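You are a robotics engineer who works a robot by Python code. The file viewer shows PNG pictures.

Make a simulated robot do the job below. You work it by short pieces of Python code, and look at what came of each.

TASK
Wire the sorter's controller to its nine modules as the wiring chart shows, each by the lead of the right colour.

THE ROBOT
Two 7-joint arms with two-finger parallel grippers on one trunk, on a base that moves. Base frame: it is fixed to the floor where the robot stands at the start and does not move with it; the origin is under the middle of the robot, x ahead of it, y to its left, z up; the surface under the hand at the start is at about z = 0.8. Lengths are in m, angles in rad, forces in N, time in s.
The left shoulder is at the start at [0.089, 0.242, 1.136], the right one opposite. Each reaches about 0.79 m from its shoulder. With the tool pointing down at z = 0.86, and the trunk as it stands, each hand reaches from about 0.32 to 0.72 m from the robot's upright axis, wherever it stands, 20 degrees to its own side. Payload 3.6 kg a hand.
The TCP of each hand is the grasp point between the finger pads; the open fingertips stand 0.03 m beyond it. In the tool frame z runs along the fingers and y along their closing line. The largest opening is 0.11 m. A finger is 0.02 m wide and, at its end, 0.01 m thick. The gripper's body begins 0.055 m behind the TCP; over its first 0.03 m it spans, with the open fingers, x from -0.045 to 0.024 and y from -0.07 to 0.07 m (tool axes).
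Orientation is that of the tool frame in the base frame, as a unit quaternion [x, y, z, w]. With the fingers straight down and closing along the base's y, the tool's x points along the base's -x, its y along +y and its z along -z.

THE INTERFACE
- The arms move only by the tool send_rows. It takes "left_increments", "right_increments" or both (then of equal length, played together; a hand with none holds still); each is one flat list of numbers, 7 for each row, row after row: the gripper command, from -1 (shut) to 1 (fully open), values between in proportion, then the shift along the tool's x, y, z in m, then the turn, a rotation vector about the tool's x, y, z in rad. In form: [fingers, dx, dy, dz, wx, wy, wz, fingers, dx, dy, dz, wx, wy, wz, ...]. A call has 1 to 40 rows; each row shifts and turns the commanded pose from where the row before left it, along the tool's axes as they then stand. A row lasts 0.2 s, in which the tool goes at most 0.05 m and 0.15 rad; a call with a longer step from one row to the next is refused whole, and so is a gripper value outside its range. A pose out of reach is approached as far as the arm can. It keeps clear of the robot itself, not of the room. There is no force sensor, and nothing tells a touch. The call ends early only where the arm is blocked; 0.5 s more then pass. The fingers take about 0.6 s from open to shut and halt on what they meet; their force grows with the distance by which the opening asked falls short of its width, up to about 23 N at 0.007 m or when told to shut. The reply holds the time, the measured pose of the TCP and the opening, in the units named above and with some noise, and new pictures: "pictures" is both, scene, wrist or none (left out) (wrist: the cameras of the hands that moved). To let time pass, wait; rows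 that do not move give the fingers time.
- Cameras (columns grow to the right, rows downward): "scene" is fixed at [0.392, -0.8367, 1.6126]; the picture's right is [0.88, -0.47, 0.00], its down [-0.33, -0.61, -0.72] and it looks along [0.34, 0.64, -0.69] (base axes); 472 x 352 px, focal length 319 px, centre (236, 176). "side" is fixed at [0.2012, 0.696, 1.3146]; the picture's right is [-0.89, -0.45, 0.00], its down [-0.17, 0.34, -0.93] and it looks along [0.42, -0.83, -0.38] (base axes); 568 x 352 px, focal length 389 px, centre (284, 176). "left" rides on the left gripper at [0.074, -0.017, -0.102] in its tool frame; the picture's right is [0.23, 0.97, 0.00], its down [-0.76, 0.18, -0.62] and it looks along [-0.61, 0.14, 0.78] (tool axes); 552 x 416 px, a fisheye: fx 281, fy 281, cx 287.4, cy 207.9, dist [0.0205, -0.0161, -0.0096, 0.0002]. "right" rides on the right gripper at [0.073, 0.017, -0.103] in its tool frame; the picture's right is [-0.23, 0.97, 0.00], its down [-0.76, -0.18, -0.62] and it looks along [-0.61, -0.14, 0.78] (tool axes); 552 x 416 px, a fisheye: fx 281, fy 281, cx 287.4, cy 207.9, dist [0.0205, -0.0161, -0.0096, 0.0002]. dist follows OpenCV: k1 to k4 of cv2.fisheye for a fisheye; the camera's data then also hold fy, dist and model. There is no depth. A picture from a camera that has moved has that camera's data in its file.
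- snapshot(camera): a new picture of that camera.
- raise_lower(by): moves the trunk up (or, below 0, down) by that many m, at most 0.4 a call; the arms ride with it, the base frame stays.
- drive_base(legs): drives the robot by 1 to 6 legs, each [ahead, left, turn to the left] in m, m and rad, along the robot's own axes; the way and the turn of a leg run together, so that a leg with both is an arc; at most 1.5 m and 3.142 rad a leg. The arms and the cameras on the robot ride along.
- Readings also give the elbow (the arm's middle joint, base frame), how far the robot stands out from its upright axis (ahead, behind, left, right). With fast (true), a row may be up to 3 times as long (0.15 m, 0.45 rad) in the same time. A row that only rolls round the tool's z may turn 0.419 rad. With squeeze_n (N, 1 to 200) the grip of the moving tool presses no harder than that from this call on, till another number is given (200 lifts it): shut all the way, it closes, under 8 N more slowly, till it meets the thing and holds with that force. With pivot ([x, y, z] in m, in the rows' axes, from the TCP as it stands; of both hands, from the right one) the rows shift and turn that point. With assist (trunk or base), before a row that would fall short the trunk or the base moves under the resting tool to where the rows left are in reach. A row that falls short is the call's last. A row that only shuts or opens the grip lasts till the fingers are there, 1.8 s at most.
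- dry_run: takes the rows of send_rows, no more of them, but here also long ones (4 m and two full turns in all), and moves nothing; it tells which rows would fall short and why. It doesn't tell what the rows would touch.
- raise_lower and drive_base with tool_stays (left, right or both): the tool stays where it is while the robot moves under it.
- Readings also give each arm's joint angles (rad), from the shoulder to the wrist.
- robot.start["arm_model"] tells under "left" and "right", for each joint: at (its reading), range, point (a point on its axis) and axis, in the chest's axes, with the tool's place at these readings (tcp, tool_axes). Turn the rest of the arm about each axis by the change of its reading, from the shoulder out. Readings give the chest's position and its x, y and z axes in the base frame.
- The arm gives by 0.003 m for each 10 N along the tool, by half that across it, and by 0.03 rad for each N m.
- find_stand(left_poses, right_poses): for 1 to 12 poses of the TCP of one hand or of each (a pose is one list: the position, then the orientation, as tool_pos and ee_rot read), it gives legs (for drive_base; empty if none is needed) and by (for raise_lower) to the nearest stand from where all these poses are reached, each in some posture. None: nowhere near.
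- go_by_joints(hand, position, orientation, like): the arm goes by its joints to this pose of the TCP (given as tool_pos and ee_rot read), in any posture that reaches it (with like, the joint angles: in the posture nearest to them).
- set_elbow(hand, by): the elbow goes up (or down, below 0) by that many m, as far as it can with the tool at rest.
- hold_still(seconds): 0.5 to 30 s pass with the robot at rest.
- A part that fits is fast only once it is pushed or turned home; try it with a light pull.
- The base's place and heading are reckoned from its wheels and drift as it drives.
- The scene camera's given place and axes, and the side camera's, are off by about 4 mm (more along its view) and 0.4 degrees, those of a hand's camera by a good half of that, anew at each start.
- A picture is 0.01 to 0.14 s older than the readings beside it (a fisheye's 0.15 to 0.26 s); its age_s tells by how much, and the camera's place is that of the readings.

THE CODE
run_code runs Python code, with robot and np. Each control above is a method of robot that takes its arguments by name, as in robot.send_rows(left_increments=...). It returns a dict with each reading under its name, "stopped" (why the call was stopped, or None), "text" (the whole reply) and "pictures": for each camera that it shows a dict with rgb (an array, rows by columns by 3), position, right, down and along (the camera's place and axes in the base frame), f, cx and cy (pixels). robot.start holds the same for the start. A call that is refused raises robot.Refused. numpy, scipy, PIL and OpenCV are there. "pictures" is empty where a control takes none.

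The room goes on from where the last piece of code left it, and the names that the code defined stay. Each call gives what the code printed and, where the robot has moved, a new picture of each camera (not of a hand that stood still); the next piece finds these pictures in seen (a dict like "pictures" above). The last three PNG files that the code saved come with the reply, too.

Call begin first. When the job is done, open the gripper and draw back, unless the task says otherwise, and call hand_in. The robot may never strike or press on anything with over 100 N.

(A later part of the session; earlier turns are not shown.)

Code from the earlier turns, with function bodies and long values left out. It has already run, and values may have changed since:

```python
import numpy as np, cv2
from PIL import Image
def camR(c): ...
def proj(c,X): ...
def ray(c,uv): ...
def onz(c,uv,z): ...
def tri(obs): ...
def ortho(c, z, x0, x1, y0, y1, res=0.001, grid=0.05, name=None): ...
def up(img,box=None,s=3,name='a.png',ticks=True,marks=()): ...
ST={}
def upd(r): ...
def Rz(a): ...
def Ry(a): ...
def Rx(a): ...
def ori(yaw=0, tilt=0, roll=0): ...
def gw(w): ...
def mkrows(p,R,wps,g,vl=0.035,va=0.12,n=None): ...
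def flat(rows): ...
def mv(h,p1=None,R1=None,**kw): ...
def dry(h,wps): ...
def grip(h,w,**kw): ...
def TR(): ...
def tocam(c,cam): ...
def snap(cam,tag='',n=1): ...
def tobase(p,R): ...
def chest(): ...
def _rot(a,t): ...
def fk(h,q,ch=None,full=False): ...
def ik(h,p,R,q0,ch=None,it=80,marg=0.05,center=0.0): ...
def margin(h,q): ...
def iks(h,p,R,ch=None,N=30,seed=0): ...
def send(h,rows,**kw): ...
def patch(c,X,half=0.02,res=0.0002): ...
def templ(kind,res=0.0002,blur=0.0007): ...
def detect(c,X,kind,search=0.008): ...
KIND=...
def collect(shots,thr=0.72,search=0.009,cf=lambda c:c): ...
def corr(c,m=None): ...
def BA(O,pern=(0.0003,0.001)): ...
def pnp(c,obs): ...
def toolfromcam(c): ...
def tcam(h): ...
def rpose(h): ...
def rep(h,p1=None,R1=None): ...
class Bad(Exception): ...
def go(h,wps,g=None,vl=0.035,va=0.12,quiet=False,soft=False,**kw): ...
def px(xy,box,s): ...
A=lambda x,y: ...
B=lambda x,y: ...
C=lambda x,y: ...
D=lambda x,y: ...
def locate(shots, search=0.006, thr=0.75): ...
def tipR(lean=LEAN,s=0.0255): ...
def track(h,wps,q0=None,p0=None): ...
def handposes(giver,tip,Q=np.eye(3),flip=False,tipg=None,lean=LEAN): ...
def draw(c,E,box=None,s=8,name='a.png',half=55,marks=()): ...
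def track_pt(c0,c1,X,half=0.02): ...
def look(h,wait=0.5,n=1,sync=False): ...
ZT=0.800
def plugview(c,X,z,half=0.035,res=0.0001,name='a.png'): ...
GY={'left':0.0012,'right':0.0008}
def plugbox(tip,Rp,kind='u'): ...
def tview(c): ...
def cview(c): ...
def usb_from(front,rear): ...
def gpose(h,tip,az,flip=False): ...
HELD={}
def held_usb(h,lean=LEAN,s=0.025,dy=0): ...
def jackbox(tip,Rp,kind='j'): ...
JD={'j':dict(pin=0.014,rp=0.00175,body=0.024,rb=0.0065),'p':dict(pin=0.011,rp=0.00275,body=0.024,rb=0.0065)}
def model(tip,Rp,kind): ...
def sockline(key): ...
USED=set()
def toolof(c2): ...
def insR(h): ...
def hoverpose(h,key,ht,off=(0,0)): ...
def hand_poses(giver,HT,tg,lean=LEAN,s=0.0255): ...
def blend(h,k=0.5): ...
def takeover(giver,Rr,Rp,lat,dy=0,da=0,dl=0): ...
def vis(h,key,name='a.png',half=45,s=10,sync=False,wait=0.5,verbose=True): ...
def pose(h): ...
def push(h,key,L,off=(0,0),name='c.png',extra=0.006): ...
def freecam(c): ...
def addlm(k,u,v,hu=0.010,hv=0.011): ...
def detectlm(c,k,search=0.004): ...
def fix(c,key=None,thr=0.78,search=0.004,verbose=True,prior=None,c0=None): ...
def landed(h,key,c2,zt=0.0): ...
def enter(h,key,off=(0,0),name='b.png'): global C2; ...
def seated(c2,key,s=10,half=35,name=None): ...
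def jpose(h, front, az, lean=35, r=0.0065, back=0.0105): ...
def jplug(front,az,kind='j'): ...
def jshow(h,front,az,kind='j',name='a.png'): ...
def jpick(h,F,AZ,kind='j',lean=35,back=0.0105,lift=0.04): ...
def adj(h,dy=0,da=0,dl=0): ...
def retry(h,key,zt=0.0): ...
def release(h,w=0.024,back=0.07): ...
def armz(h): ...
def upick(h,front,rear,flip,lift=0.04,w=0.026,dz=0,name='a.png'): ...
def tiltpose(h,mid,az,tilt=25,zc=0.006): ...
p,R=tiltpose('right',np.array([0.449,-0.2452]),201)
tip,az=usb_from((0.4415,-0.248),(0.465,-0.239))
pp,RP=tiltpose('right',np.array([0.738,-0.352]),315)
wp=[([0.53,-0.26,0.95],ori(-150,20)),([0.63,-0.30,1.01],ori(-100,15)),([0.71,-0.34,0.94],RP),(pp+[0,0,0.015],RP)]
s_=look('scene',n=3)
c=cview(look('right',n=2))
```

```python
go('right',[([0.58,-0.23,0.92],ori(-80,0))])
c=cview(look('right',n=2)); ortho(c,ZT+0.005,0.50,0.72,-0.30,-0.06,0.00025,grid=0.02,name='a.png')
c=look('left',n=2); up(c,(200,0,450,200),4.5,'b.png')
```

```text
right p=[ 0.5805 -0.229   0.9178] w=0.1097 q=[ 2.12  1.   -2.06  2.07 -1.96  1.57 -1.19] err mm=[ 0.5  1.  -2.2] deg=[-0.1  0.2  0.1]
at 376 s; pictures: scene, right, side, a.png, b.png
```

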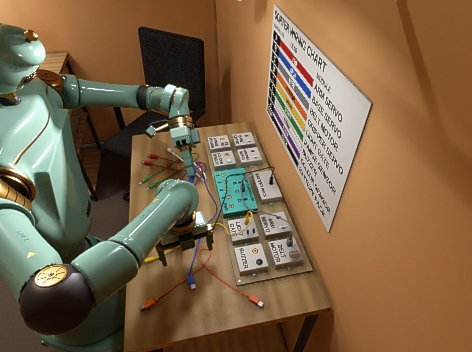

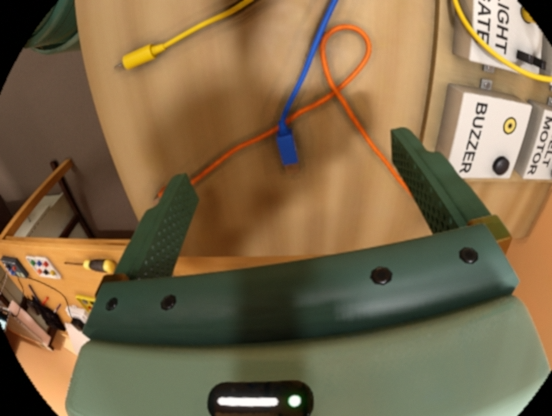

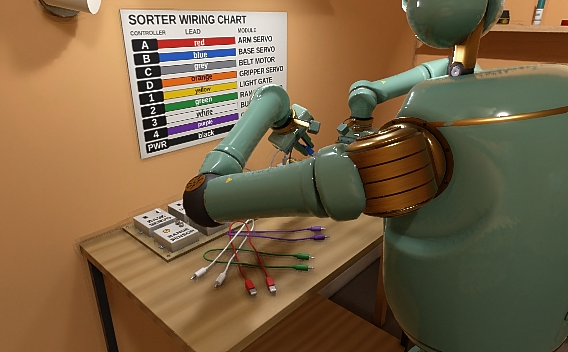

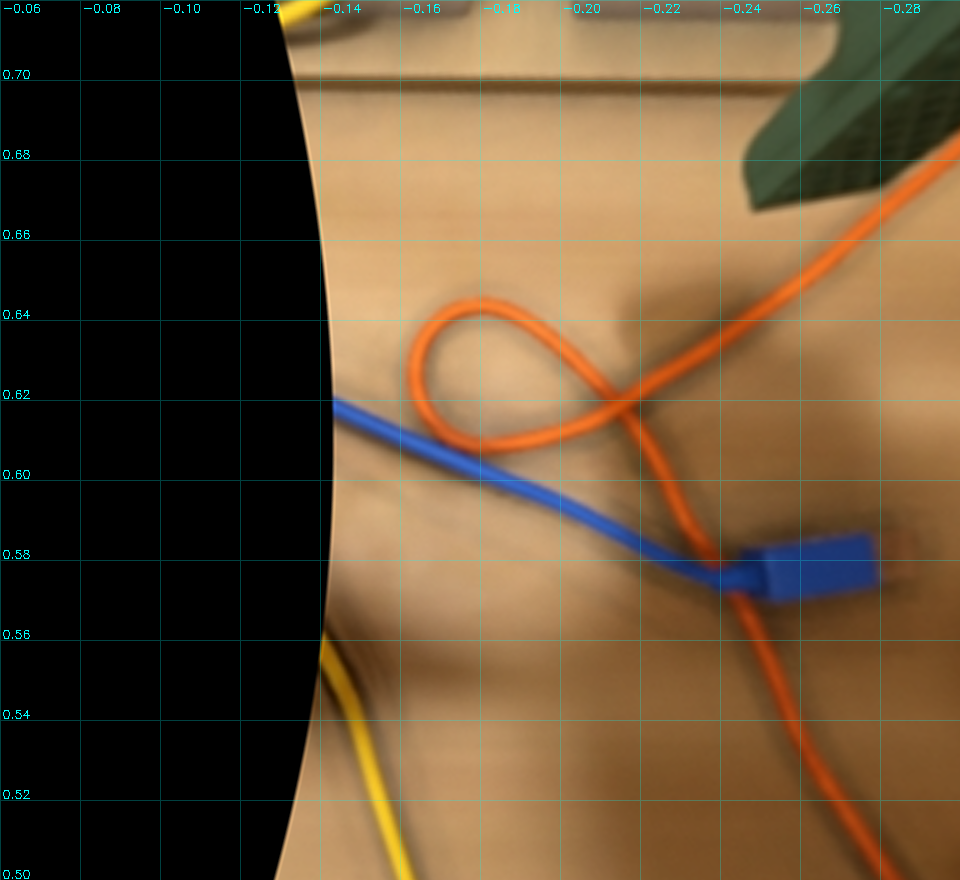

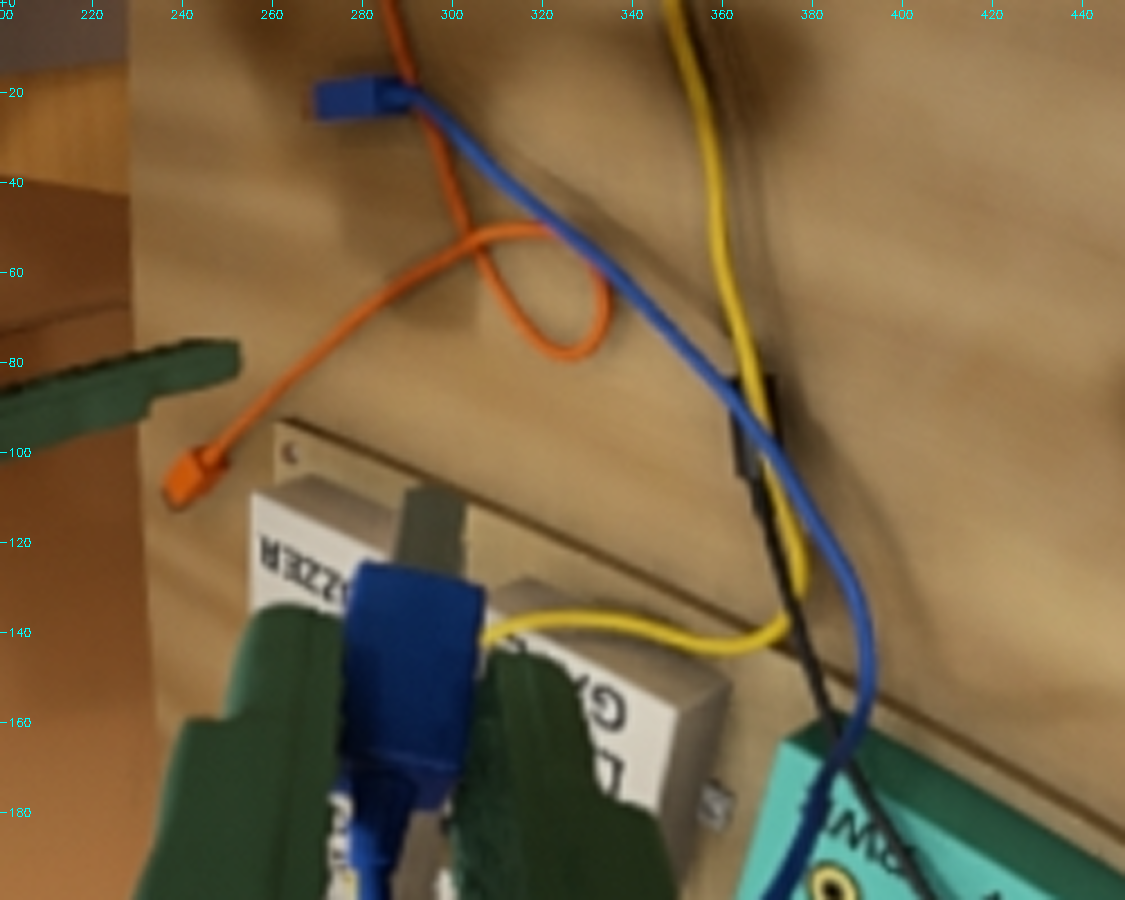

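```python
tg=upick('right',(0.5812,-0.2715),(0.577,-0.2462),True,name='b.png')
go('right',[([0.58,-0.21,0.97],ori(-100,0))],vl=0.025)
hp=hoverpose('left','B',0.03)
wp=[([0.66,0.04,1.0],hp[1]),(hp[0]+[-0.03,0,0.02],hp[1]),hp]
print(dry('left',wp)); go('left',wp,vl=0.025,va=0.09)
d,c2=vis('left','B',half=60,s=8,sync=True)
```

```text
az -80.57440585073394
at pick [ 0.2 -0.2 -0.2] [-0.7 -0.1 -0.7]
width 0.0119
right p=[ 0.5805 -0.2098  0.9683] w=0.0119 q=[ 2.14  0.95 -1.96  2.06 -1.92  1.68 -0.86] err mm=[ 0.5  0.2 -1.7] deg=[-0.1  0.1  0.1]
every row is in reach
left p=[0.7669 0.0548 0.9204] w=0.0150 q=[ 1.54  0.2  -1.45  1.42  1.27 -1.66  1.74] err mm=[-1.7  2.   1.7] deg=[ 0.2 -0.  -0. ]
  pnp n=14 rms 0.11 rot [ 1. -3.  2.] | tip [ 1.1  1.5 30.5] cmd [ 0.  0. 30.] read [-1.1  0.6 31.1] w 0.015
at 389 s; pictures: scene, right, left, side, b.png, a.png
```

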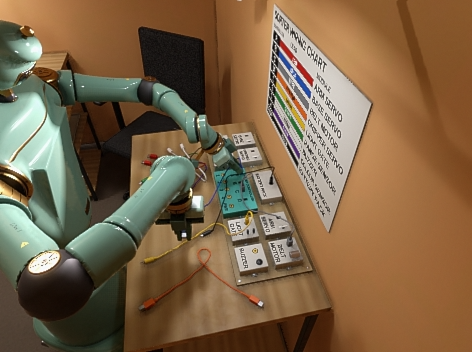

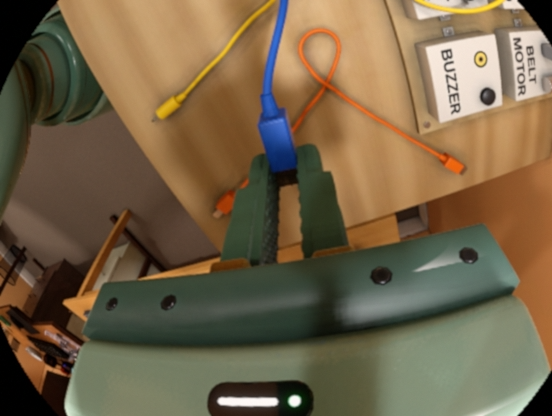

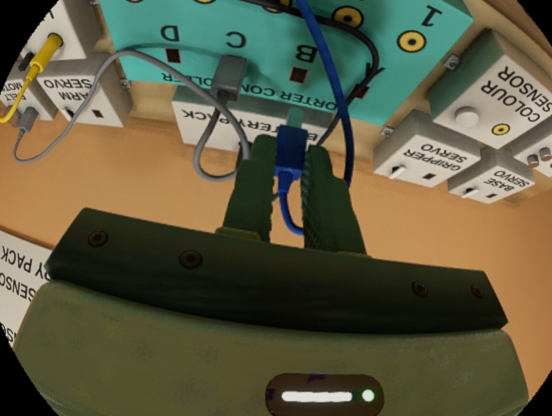

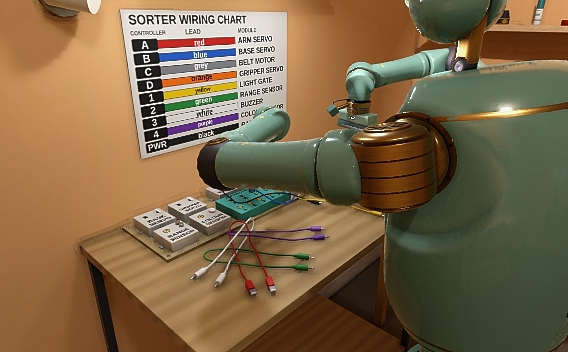

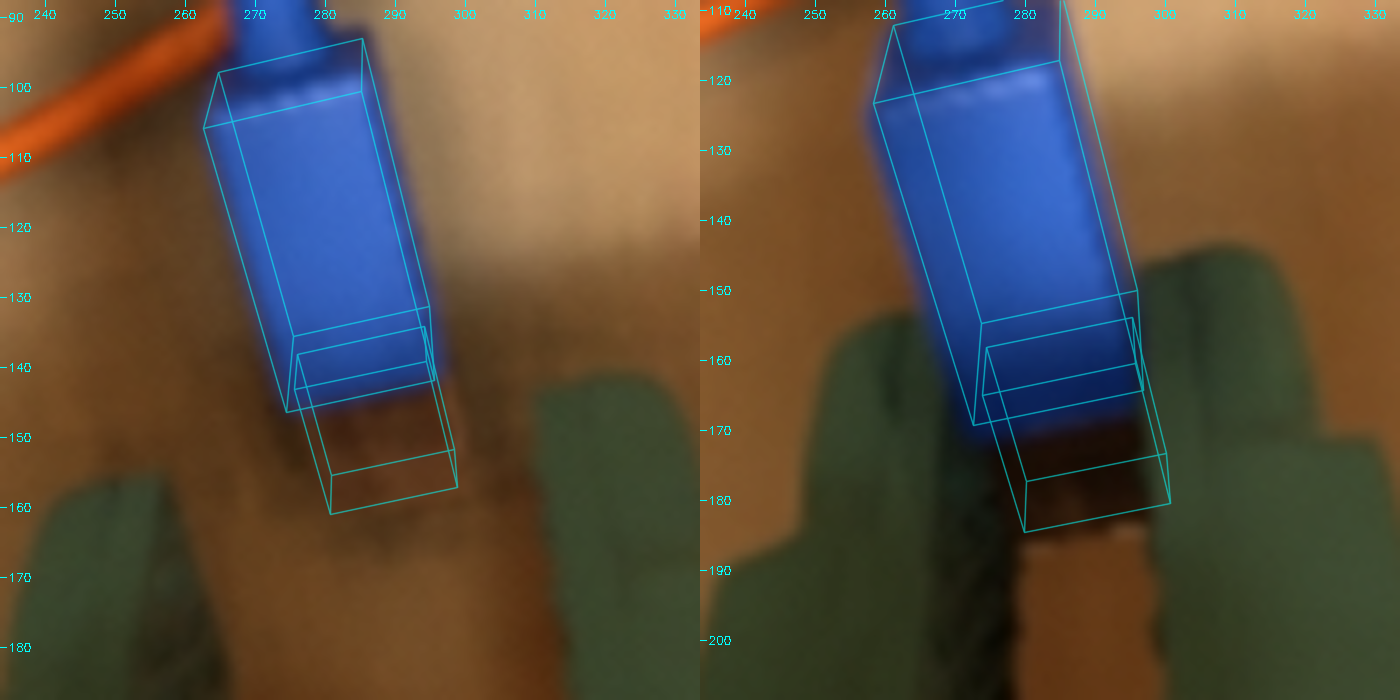

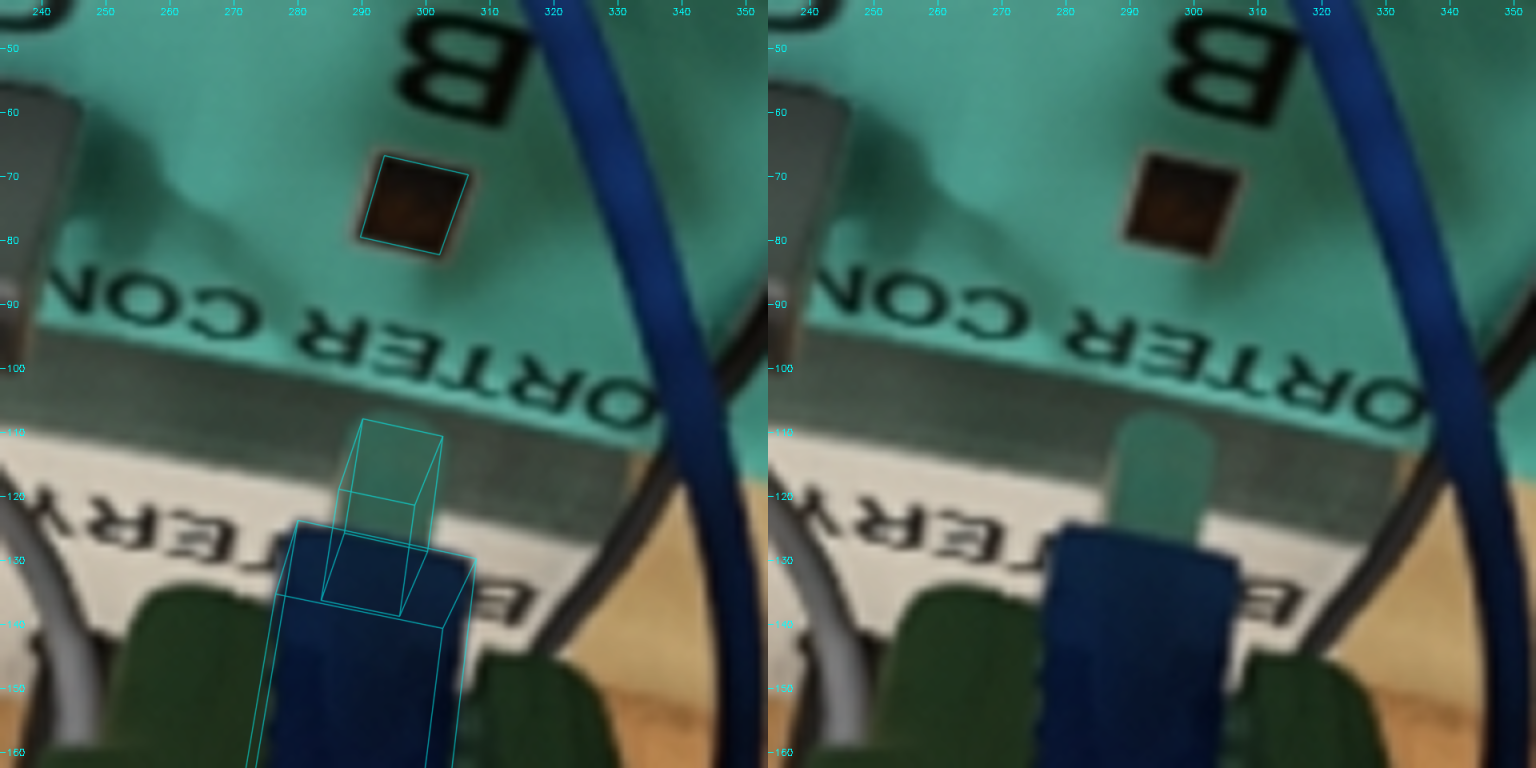

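```python
def along(h,d):
    H=HELD[h]; r=H['tip']-tcam(h)['position']; H['tip']=H['tip']+d*r/np.linalg.norm(r)
def probe(h,key,d):
    global C2
    if d[2]<=-0.003: return True
    if d[2]>=-0.001: return False
    go(h,[hoverpose(h,key,-0.007)],vl=0.001,quiet=True); d2,c2=vis(h,key,'b.png',half=32,s=13)
    if d2[2]<d[2]-0.0009: return True
    C2=c2; return False
def insert(h,key,tries=2):
    L=0.012 if KIND[key]=='u' else JD[KIND[key]]['pin']
    d=enter(h,key); ok=probe(h,key,d)
    for i in range(tries-1):
        if ok: break
        d=retry(h,key); ok=probe(h,key,d)
    if not ok:
        print('NOT IN'); go(h,[hoverpose(h,key,0.003)],vl=0.003,quiet=True); return False
    return push(h,key,L,extra=0.008)
along('left',-0.001)
print(insert('left','B'))
```

```text
pnp n=16 rms 0.13 rot [ 1. -4.  2.] | tip [-0.2  0.2  3.7] cmd [0. 0. 4.] read [-2.  -0.2  4.4] w 0.015
  pnp n=15 rms 0.11 rot [ 1. -3.  2.] | tip [0.4 0.1 3.1] cmd [0. 0. 3.] read [-0.3 -0.7  3.5] w 0.015
  pnp n=15 rms 0.12 rot [1. 8. 5.] | tip [-1.5 -0.3 -3.4] cmd [ 0.   0.  -4.5] read [-3.  -0.9 -4.2] w 0.015
  pnp n=15 rms 0.12 rot [-4.  9.  5.] | tip [-1.5 -0.3 -5.1] cmd [ 0.  0. -9.] read [-2.8  0.4 -4.6] w 0.015
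  pnp n=16 rms 0.12 rot [-3.  6.  1.] | tip [-1.5 -0.3 -8.7] cmd [  0.   0. -13.] read [-3.3 -0.2 -9. ] w 0.015
  pnp n=16 rms 0.13 rot [-5.  6.  1.] | tip [ -1.5  -0.2 -10.3] cmd [  0.   0. -16.] read [ -2.8  -0.2 -10.4] w 0.015
  pnp n=17 rms 0.13 rot [-14.   4.  -1.] | tip [ -1.   -0.3 -10.6] cmd [  0.   0. -20.] read [ -2.5   0.  -10.8] w 0.015
  pnp n=10 rms 0.10 rot [7. 5. 0.] | tip [ -1.1  -0.2 -10.3] cmd [ 0.   0.  -8.6] read [-2.4  0.1 -9.6] w 0.015
pushed to -10.6, under a light pull -10.3
False
at 403 s; pictures: scene, left, side, b.png, c.png
```

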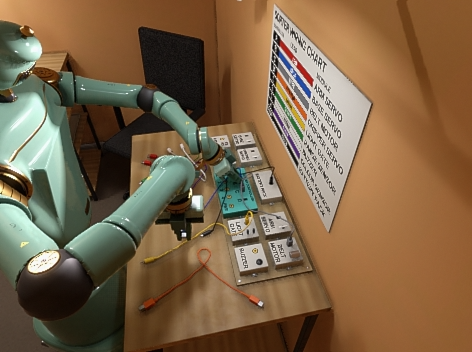

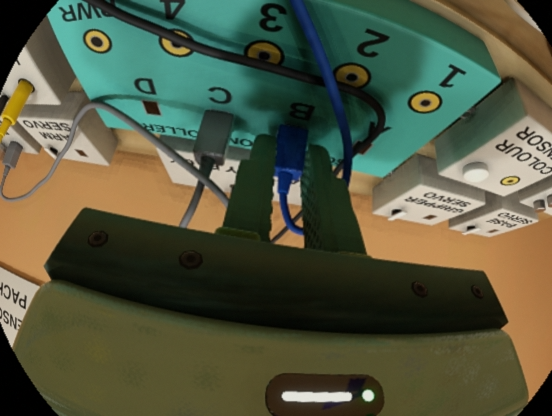

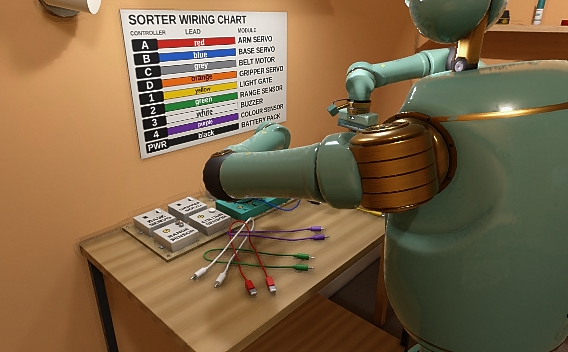

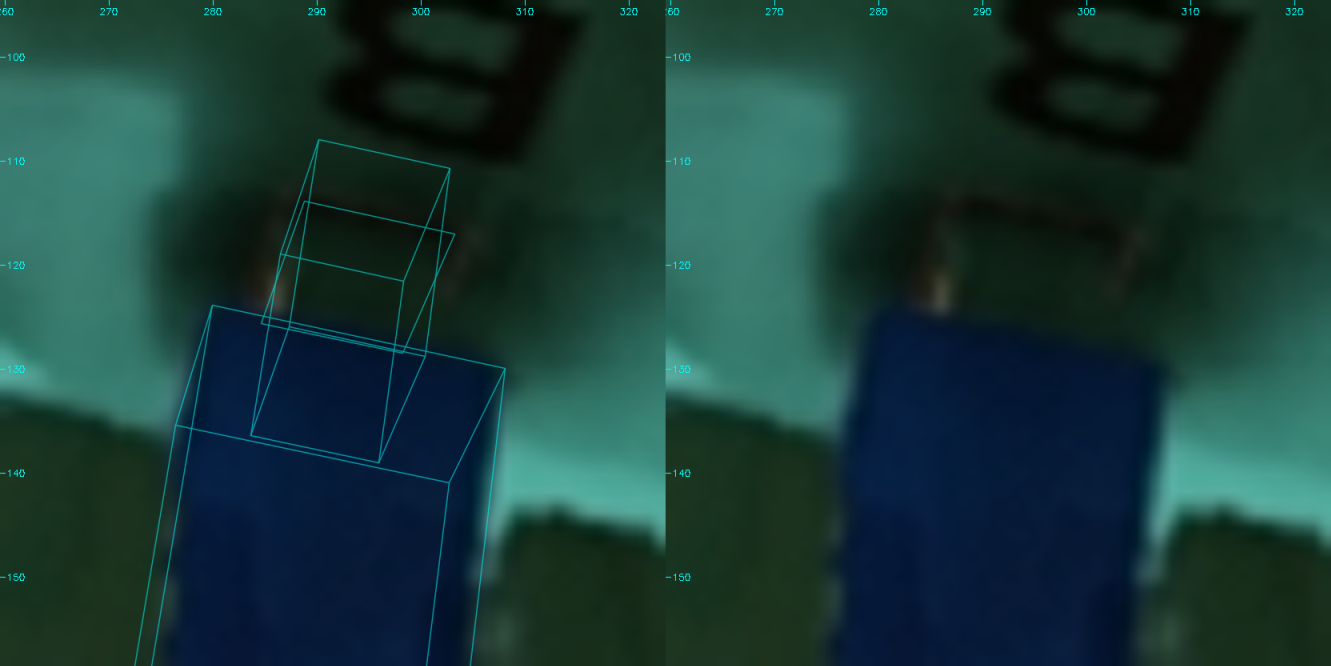

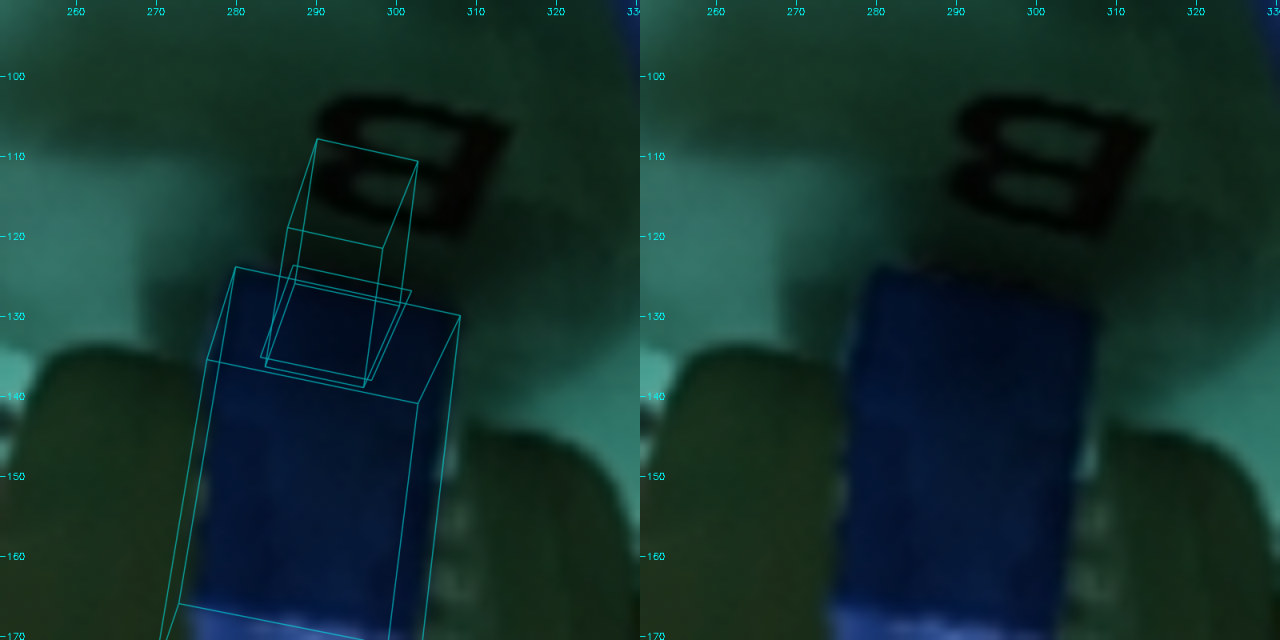

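```python
pB=pose('left')
grip('left',0.024); p,R=pose('left')
go('left',[(p-R[:,2]*0.02,R),(p-R[:,2]*0.02+[-0.03,0,0.0],R)],vl=0.012); USED.add('B')
c=look('left',n=3); c2,ob=fix(c); Image.fromarray(np.hstack([seated(c2,'B'),seated(c2,'C')])).save('a.png')
```

```text
left p=[0.7279 0.0526 0.8957] w=0.0239 q=[ 1.49  0.24 -1.49  1.59  1.24 -1.74  1.9 ] err mm=[-0.1 -0.4  1.4] deg=[-0.  -0.   0.3]
  pnp n=16 rms 0.10 rot [ 2.  5. -1.] |
at 406 s; pictures: scene, left, side, a.png
```

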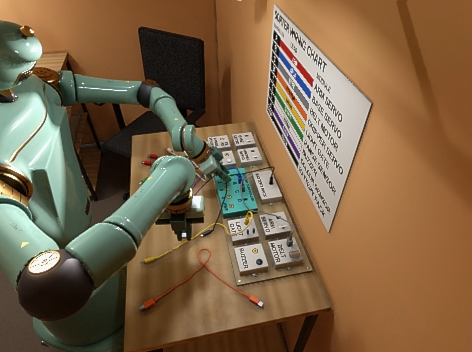

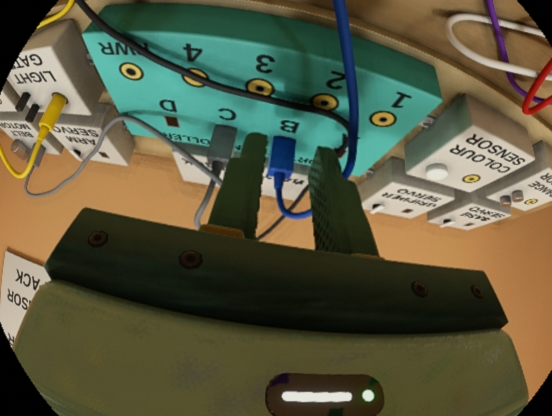

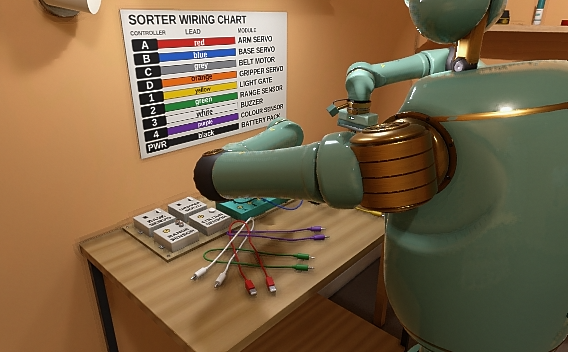

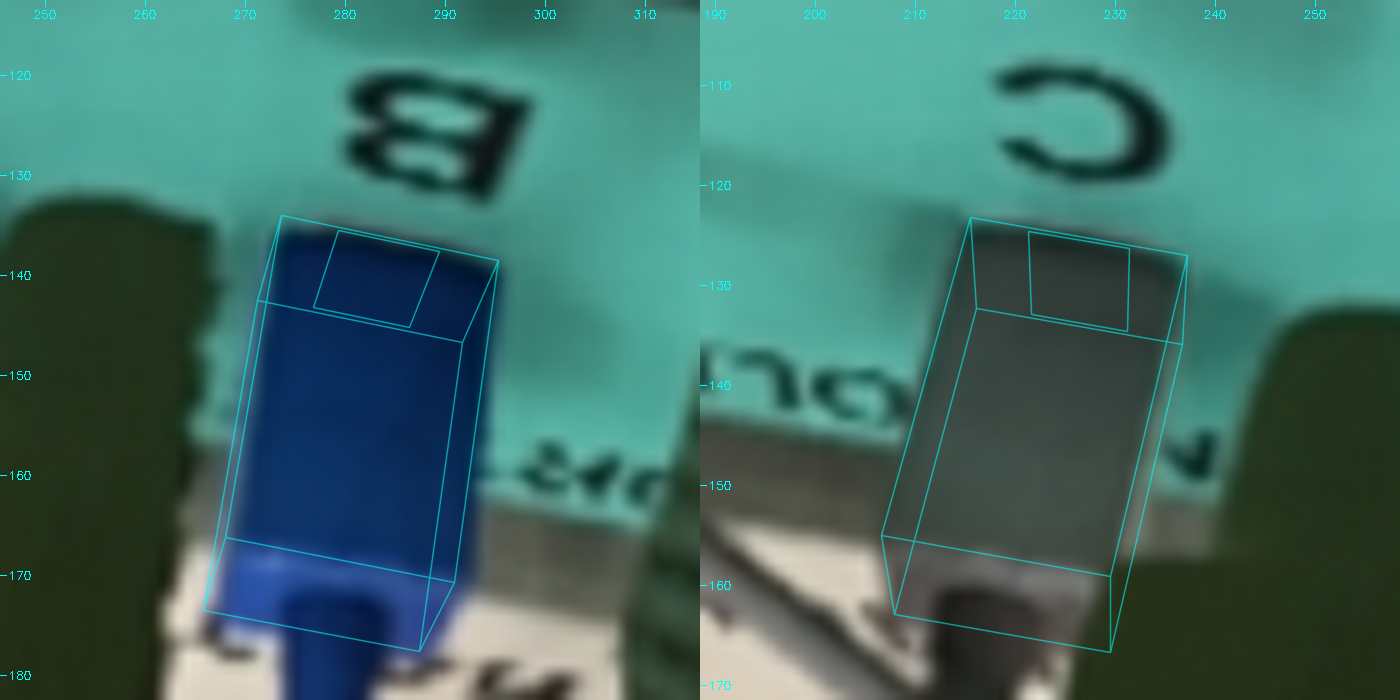

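```python
def repress(h,key,lean=35,yaw=0,press=0.007,rock=0.0015):
    k=KIND[key]; L=0.012 if k=='u' else JD[k]['pin']
    held_usb(h,lean,s=L+0.0125); HELD[h]['kind']=k; HELD[h]['yaw']=yaw
    hp=hoverpose(h,key,-L); b=-hp[1][:,2].copy(); b[2]=0; b/=np.linalg.norm(b)
    grip(h,0.024); go(h,[(hp[0]+0.025*b,hp[1])],vl=0.012,quiet=True); vis(h,key,None,sync=True)
    go(h,[hp],vl=0.008,quiet=True); vis(h,key,None,sync=True); go(h,[hp],quiet=True)
    grip(h,0); d0,c2=vis(h,key,'a.png',half=35,s=12)
    wps=[hoverpose(h,key,-L-press,o) for o in((0,0),(rock,0),(-rock,0),(0,rock),(0,-rock),(0,0))]
    go(h,wps,vl=0.0015,quiet=True); d1,c2=vis(h,key,None)
    go(h,[hoverpose(h,key,d1[2]+0.0025)],vl=0.002,quiet=True); d2,c2=vis(h,key,'b.png',half=35,s=12)
    go(h,[hoverpose(h,key,d1[2]+0.0003)],vl=0.002,quiet=True); print('moved in by %.2f mm; under pull %.2f'%((d0[2]-d1[2])*1000,(d0[2]-d2[2])*1000))
repress('left','B')
grip('left',0.024); p,R=pose('left')
go('left',[(p-R[:,2]*0.02,R),(p-R[:,2]*0.02+[-0.03,0,0.0],R)],vl=0.012)
c=look('left',n=3); c2,ob=fix(c); Image.fromarray(np.hstack([seated(c2,'B'),seated(c2,'C')])).save('c.png')
```

```text
pnp n=18 rms 0.10 rot [ 1.  5. -1.] | tip [-25.2   0.2 -11.4] cmd [-25.    0.2 -12. ] read [-27.   -0.5 -11.9] w 0.0239
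  pnp n=17 rms 0.12 rot [-4. -4.  0.] | tip [ -0.   -0.7 -13.1] cmd [  0.   0. -12.] read [ -1.6   0.2 -13.7] w 0.0239
  pnp n=15 rms 0.13 rot [4. 3. 0.] | tip [ -0.    0.3 -11.5] cmd [  0.   0. -12.] read [ -3.1   0.1 -12.4] w 0.0152
  pnp n=17 rms 0.12 rot [-5.  4.  0.] | tip [  0.1   0.3 -11.6] cmd [  0.   0. -19.] read [ -1.4  -0.4 -11.7] w 0.0152
  pnp n=16 rms 0.12 rot [ 6.  3. -1.] | tip [-0.   0.4 -9.5] cmd [ 0.   0.  -9.1] read [-1.9 -0.9 -9. ] w 0.0152
moved in by 0.13 mm; under pull -1.97
left p=[0.7251 0.0522 0.8937] w=0.0240 q=[ 1.49  0.25 -1.49  1.59  1.25 -1.74  1.9 ] err mm=[-2.  -0.3  1. ] deg=[0.1 0.2 0.3]
  pnp n=15 rms 0.11 rot [ 4.  3. -0.] |
at 421 s; pictures: scene, side, a.png, b.png, c.png
```

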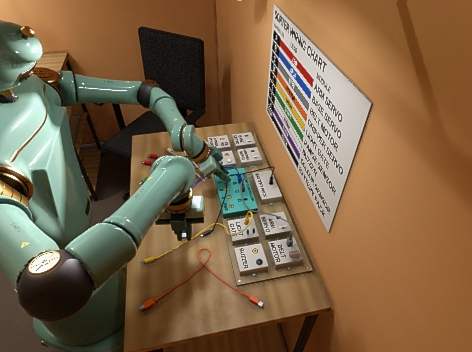

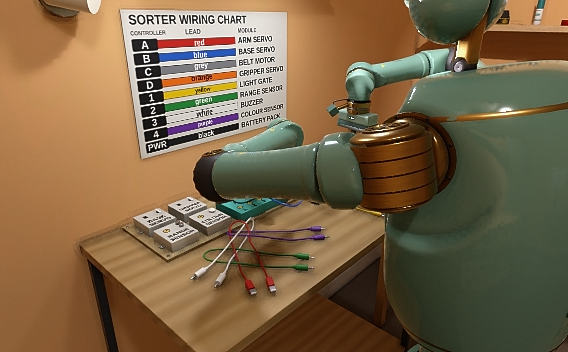

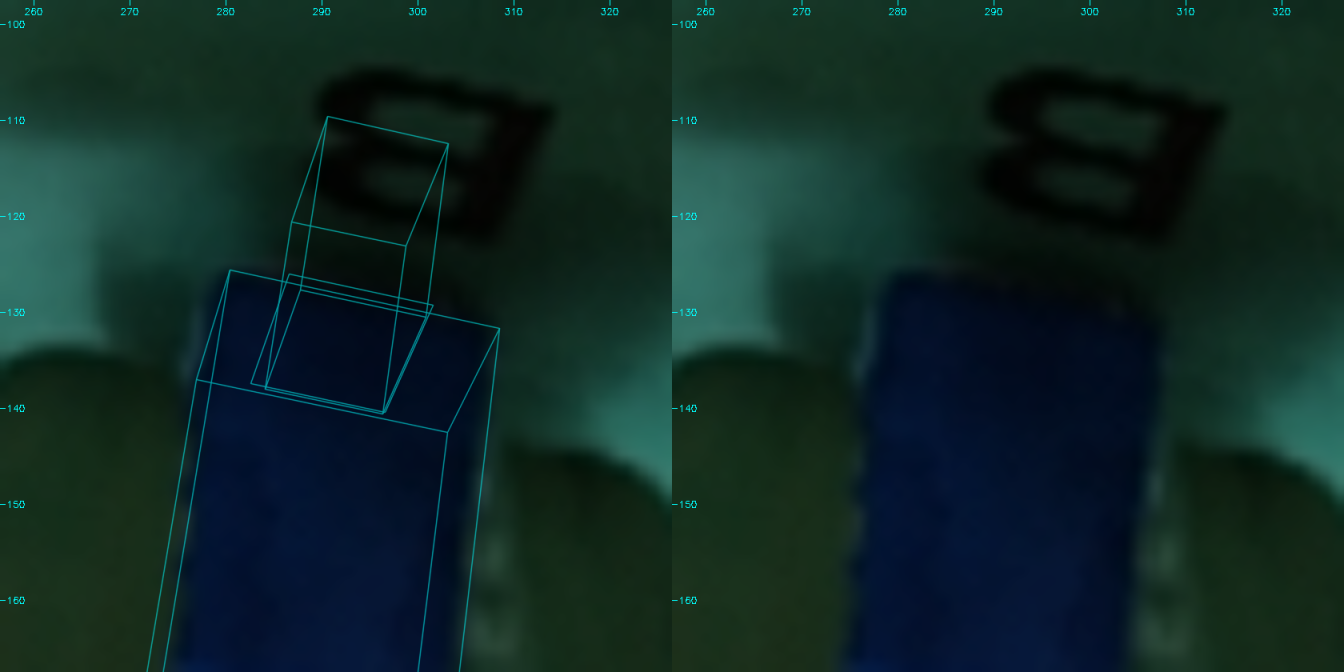

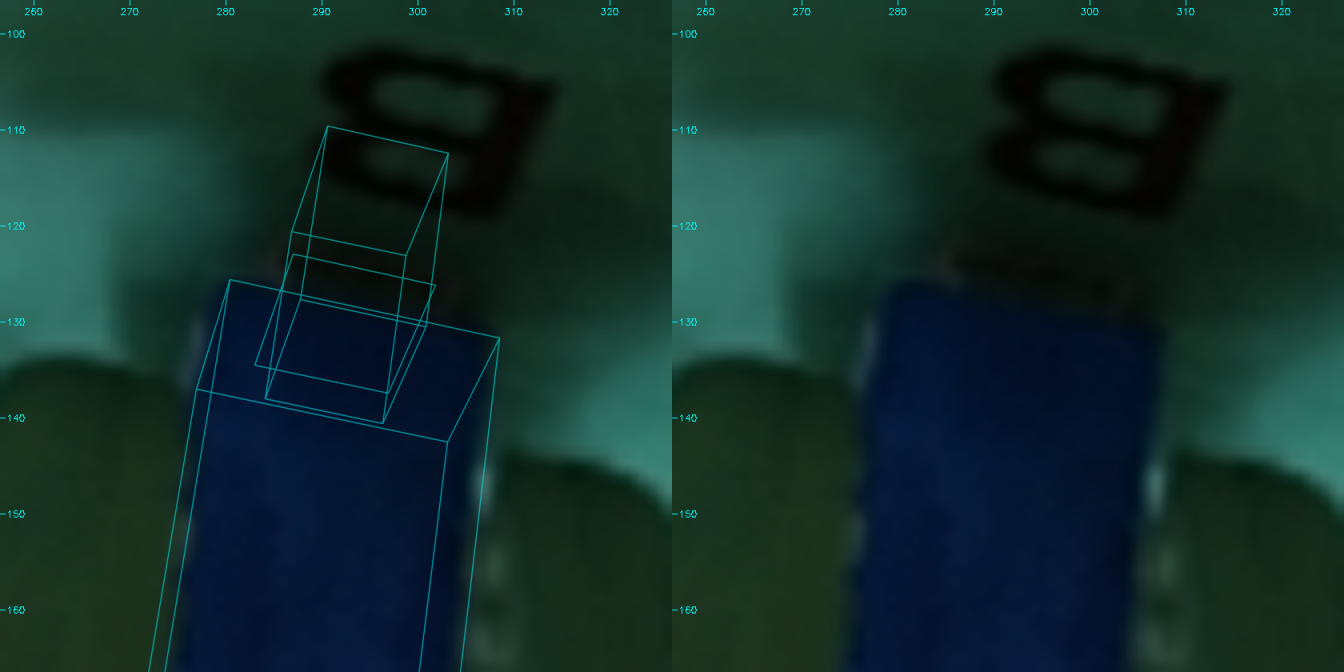

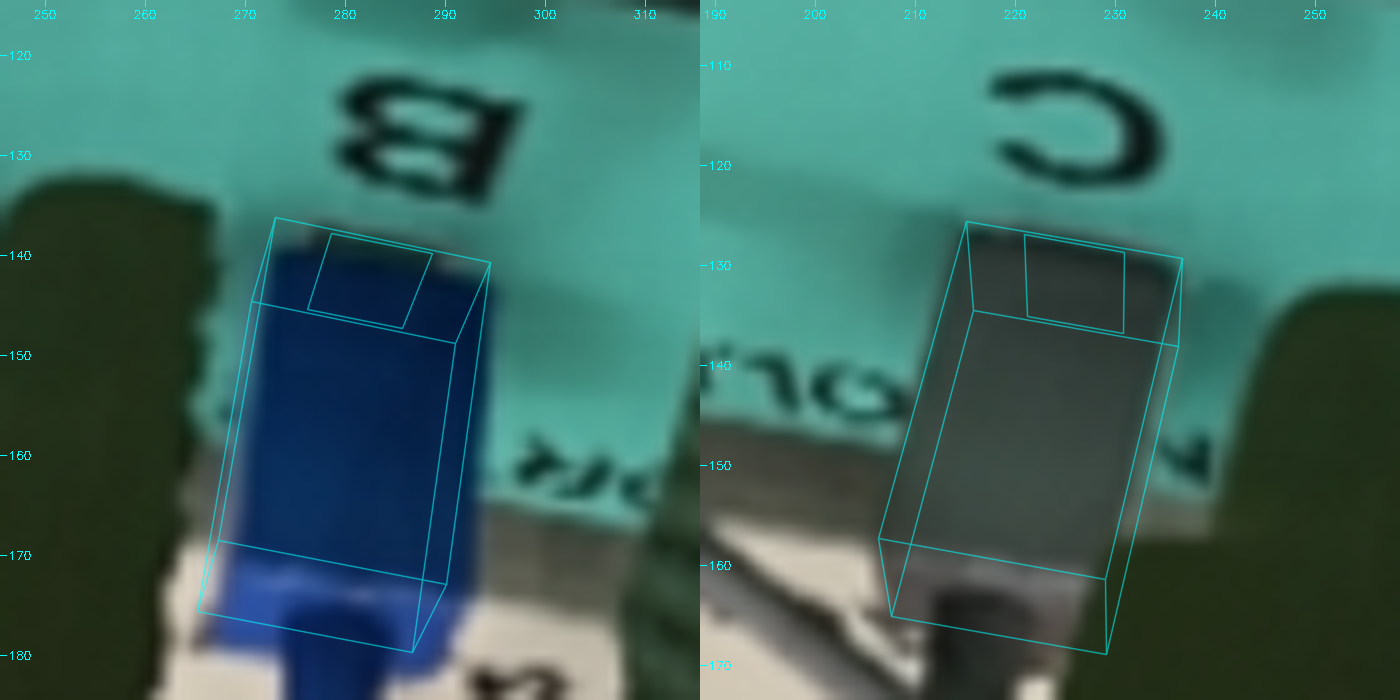

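```python
h='left'; key='B'
hp=hoverpose(h,key,-0.0103); go(h,[(hp[0]+[-0.025,0,0],hp[1])],vl=0.012,quiet=True); vis(h,key,None,sync=True)
go(h,[hp],vl=0.008,quiet=True); grip(h,0); d0,c2=vis(h,key,'a.png',half=35,s=12)
for z in(-0.012,-0.014,-0.017,-0.020,-0.012,-0.0105,-0.009):
    go(h,[hoverpose(h,key,z)],vl=0.001,quiet=True); d,c2=vis(h,key,'b.png' if z==-0.02 else None,half=35,s=12)
```

```text
pnp n=18 rms 0.09 rot [ 4.  3. -0.] | tip [-25.6   0.1 -10. ] cmd [-25.    0.  -10.3] read [-27.   -0.7 -10.3] w 0.024
  pnp n=16 rms 0.13 rot [-1.  2. -2.] | tip [ 0.3  0.3 -9.8] cmd [  0.    0.  -10.3] read [-0.8 -0.5 -9.8] w 0.0149
  pnp n=16 rms 0.13 rot [-4.  2. -2.] | tip [ 0.3  0.2 -9.8] cmd [  0.   0. -12.] read [-1.1 -0.2 -9. ] w 0.0149
  pnp n=16 rms 0.13 rot [-6.  2. -2.] | tip [ 0.3  0.3 -9.8] cmd [  0.   0. -14.] read [-1.6 -0.6 -9.4] w 0.0149
  pnp n=15 rms 0.12 rot [-9.  2. -3.] | tip [  0.4   0.3 -11.3] cmd [  0.   0. -17.] read [ -0.6   1.5 -11.6] w 0.0149
  pnp n=15 rms 0.16 rot [-12.   1.  -3.] | tip [  0.4   0.3 -11.6] cmd [  0.   0. -20.] read [ -2.1   0.9 -12. ] w 0.0149
  pnp n=15 rms 0.11 rot [1. 6. 2.] | tip [  0.4   0.3 -11.6] cmd [  0.   0. -12.] read [ -1.4   0.6 -10.7] w 0.0149
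  pnp n=15 rms 0.13 rot [3. 5. 2.] | tip [  0.4   0.3 -11.6] cmd [  0.    0.  -10.5] read [ -1.3   1.5 -12.2] w 0.0149
  pnp n=16 rms 0.13 rot [3. 5. 1.] | tip [ 0.3  0.3 -9.9] cmd [ 0.  0. -9.] read [-1.3 -0.1 -9.9] w 0.0149
at 435 s; pictures: scene, left, side, a.png, b.png
```

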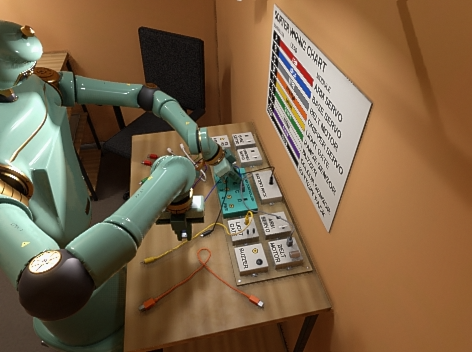

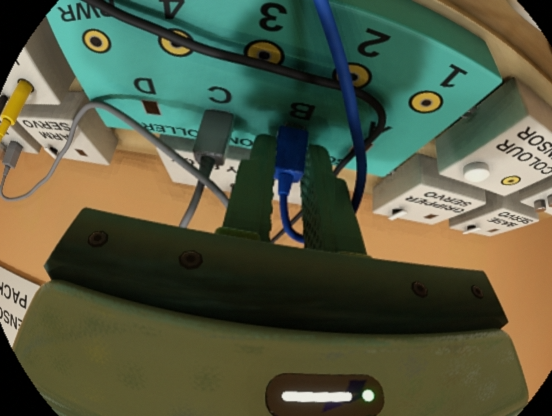

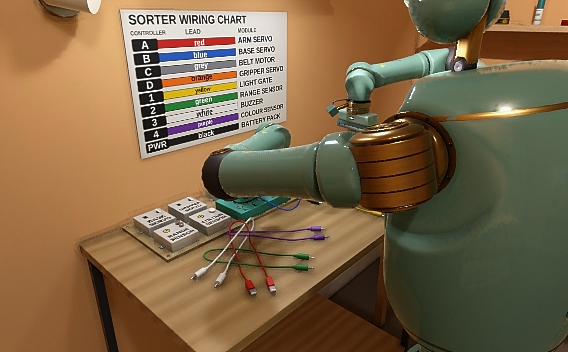

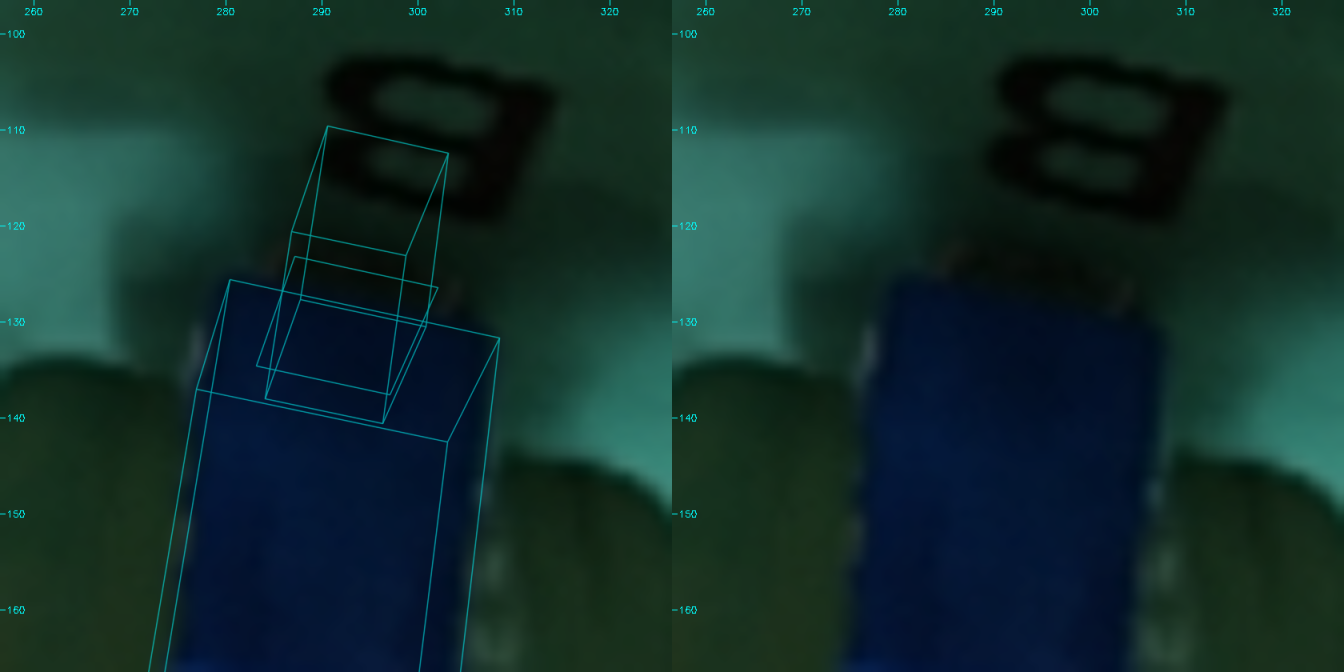

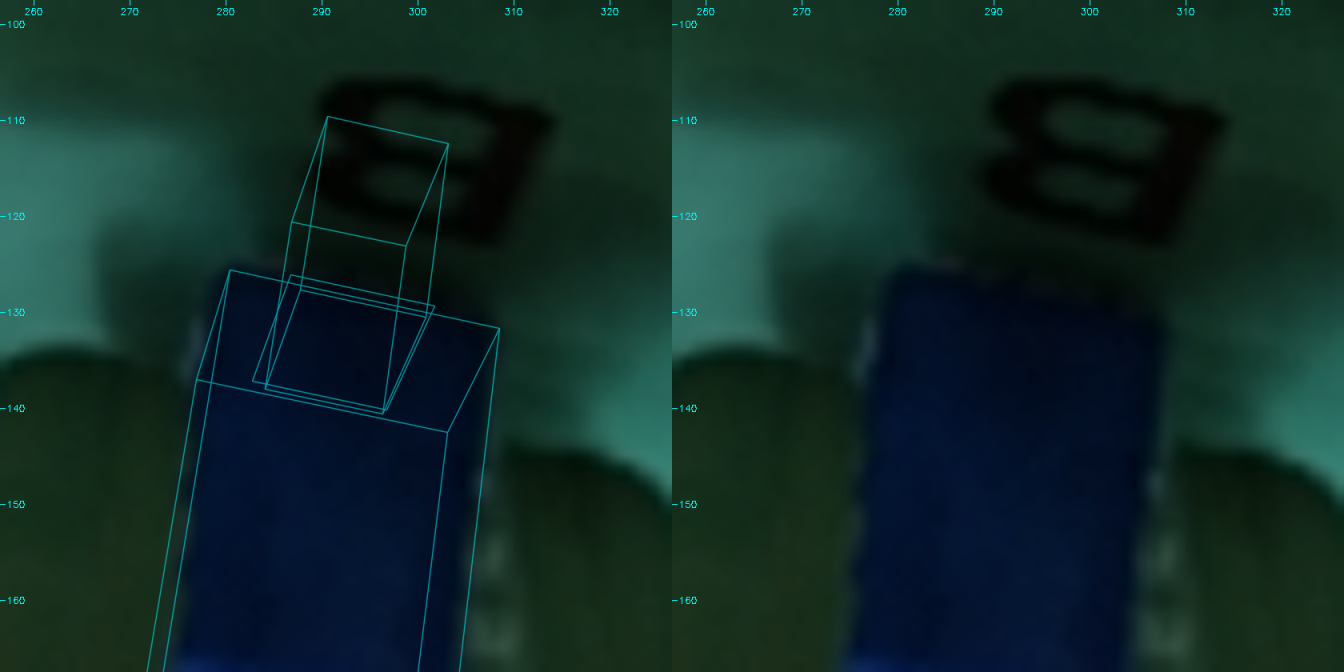

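```python
for z in(-0.017,-0.020,-0.0225,-0.0125):
    go(h,[hoverpose(h,key,z,(0.0003,0))],vl=0.001,quiet=True); d,c2=vis(h,key,'b.png' if z==-0.0225 else None,half=35,s=12)
grip('left',0.024); p,R=pose('left')
go('left',[(p-R[:,2]*0.02,R),(p-R[:,2]*0.02+[-0.03,0,0.0],R)],vl=0.012)
c=look('left',n=3); c2,ob=fix(c); Image.fromarray(np.hstack([seated(c2,'B'),seated(c2,'C')])).save('c.png')
```

```text
pnp n=15 rms 0.15 rot [-10.   4.   1.] | tip [  0.5   0.2 -10.9] cmd [  0.3   0.  -17. ] read [  0.2   0.6 -11.2] w 0.0149
  pnp n=10 rms 0.13 rot [-14.   2.  -1.] | tip [  0.5   0.2 -11.6] cmd [  0.3   0.  -20. ] read [ -0.1   0.7 -12.9] w 0.0149
  pnp n=14 rms 0.18 rot [-16.   1.  -3.] | tip [  0.6   0.2 -11.8] cmd [  0.3   0.  -22.5] read [ -0.3  -0.2 -12. ] w 0.0149
  pnp n=15 rms 0.12 rot [2. 5. 0.] | tip [  0.4   0.3 -11.7] cmd [  0.3   0.  -12.5] read [ -0.6   0.7 -11.8] w 0.0149
left p=[0.7261 0.0528 0.8925] w=0.0239 q=[ 1.48  0.24 -1.49  1.59  1.23 -1.74  1.91] err mm=[-1.4  0.3  1. ] deg=[ 0.  -0.3  0.3]
  pnp n=15 rms 0.11 rot [-4.  3. -2.] |
at 446 s; pictures: scene, left, side, b.png, c.png
```

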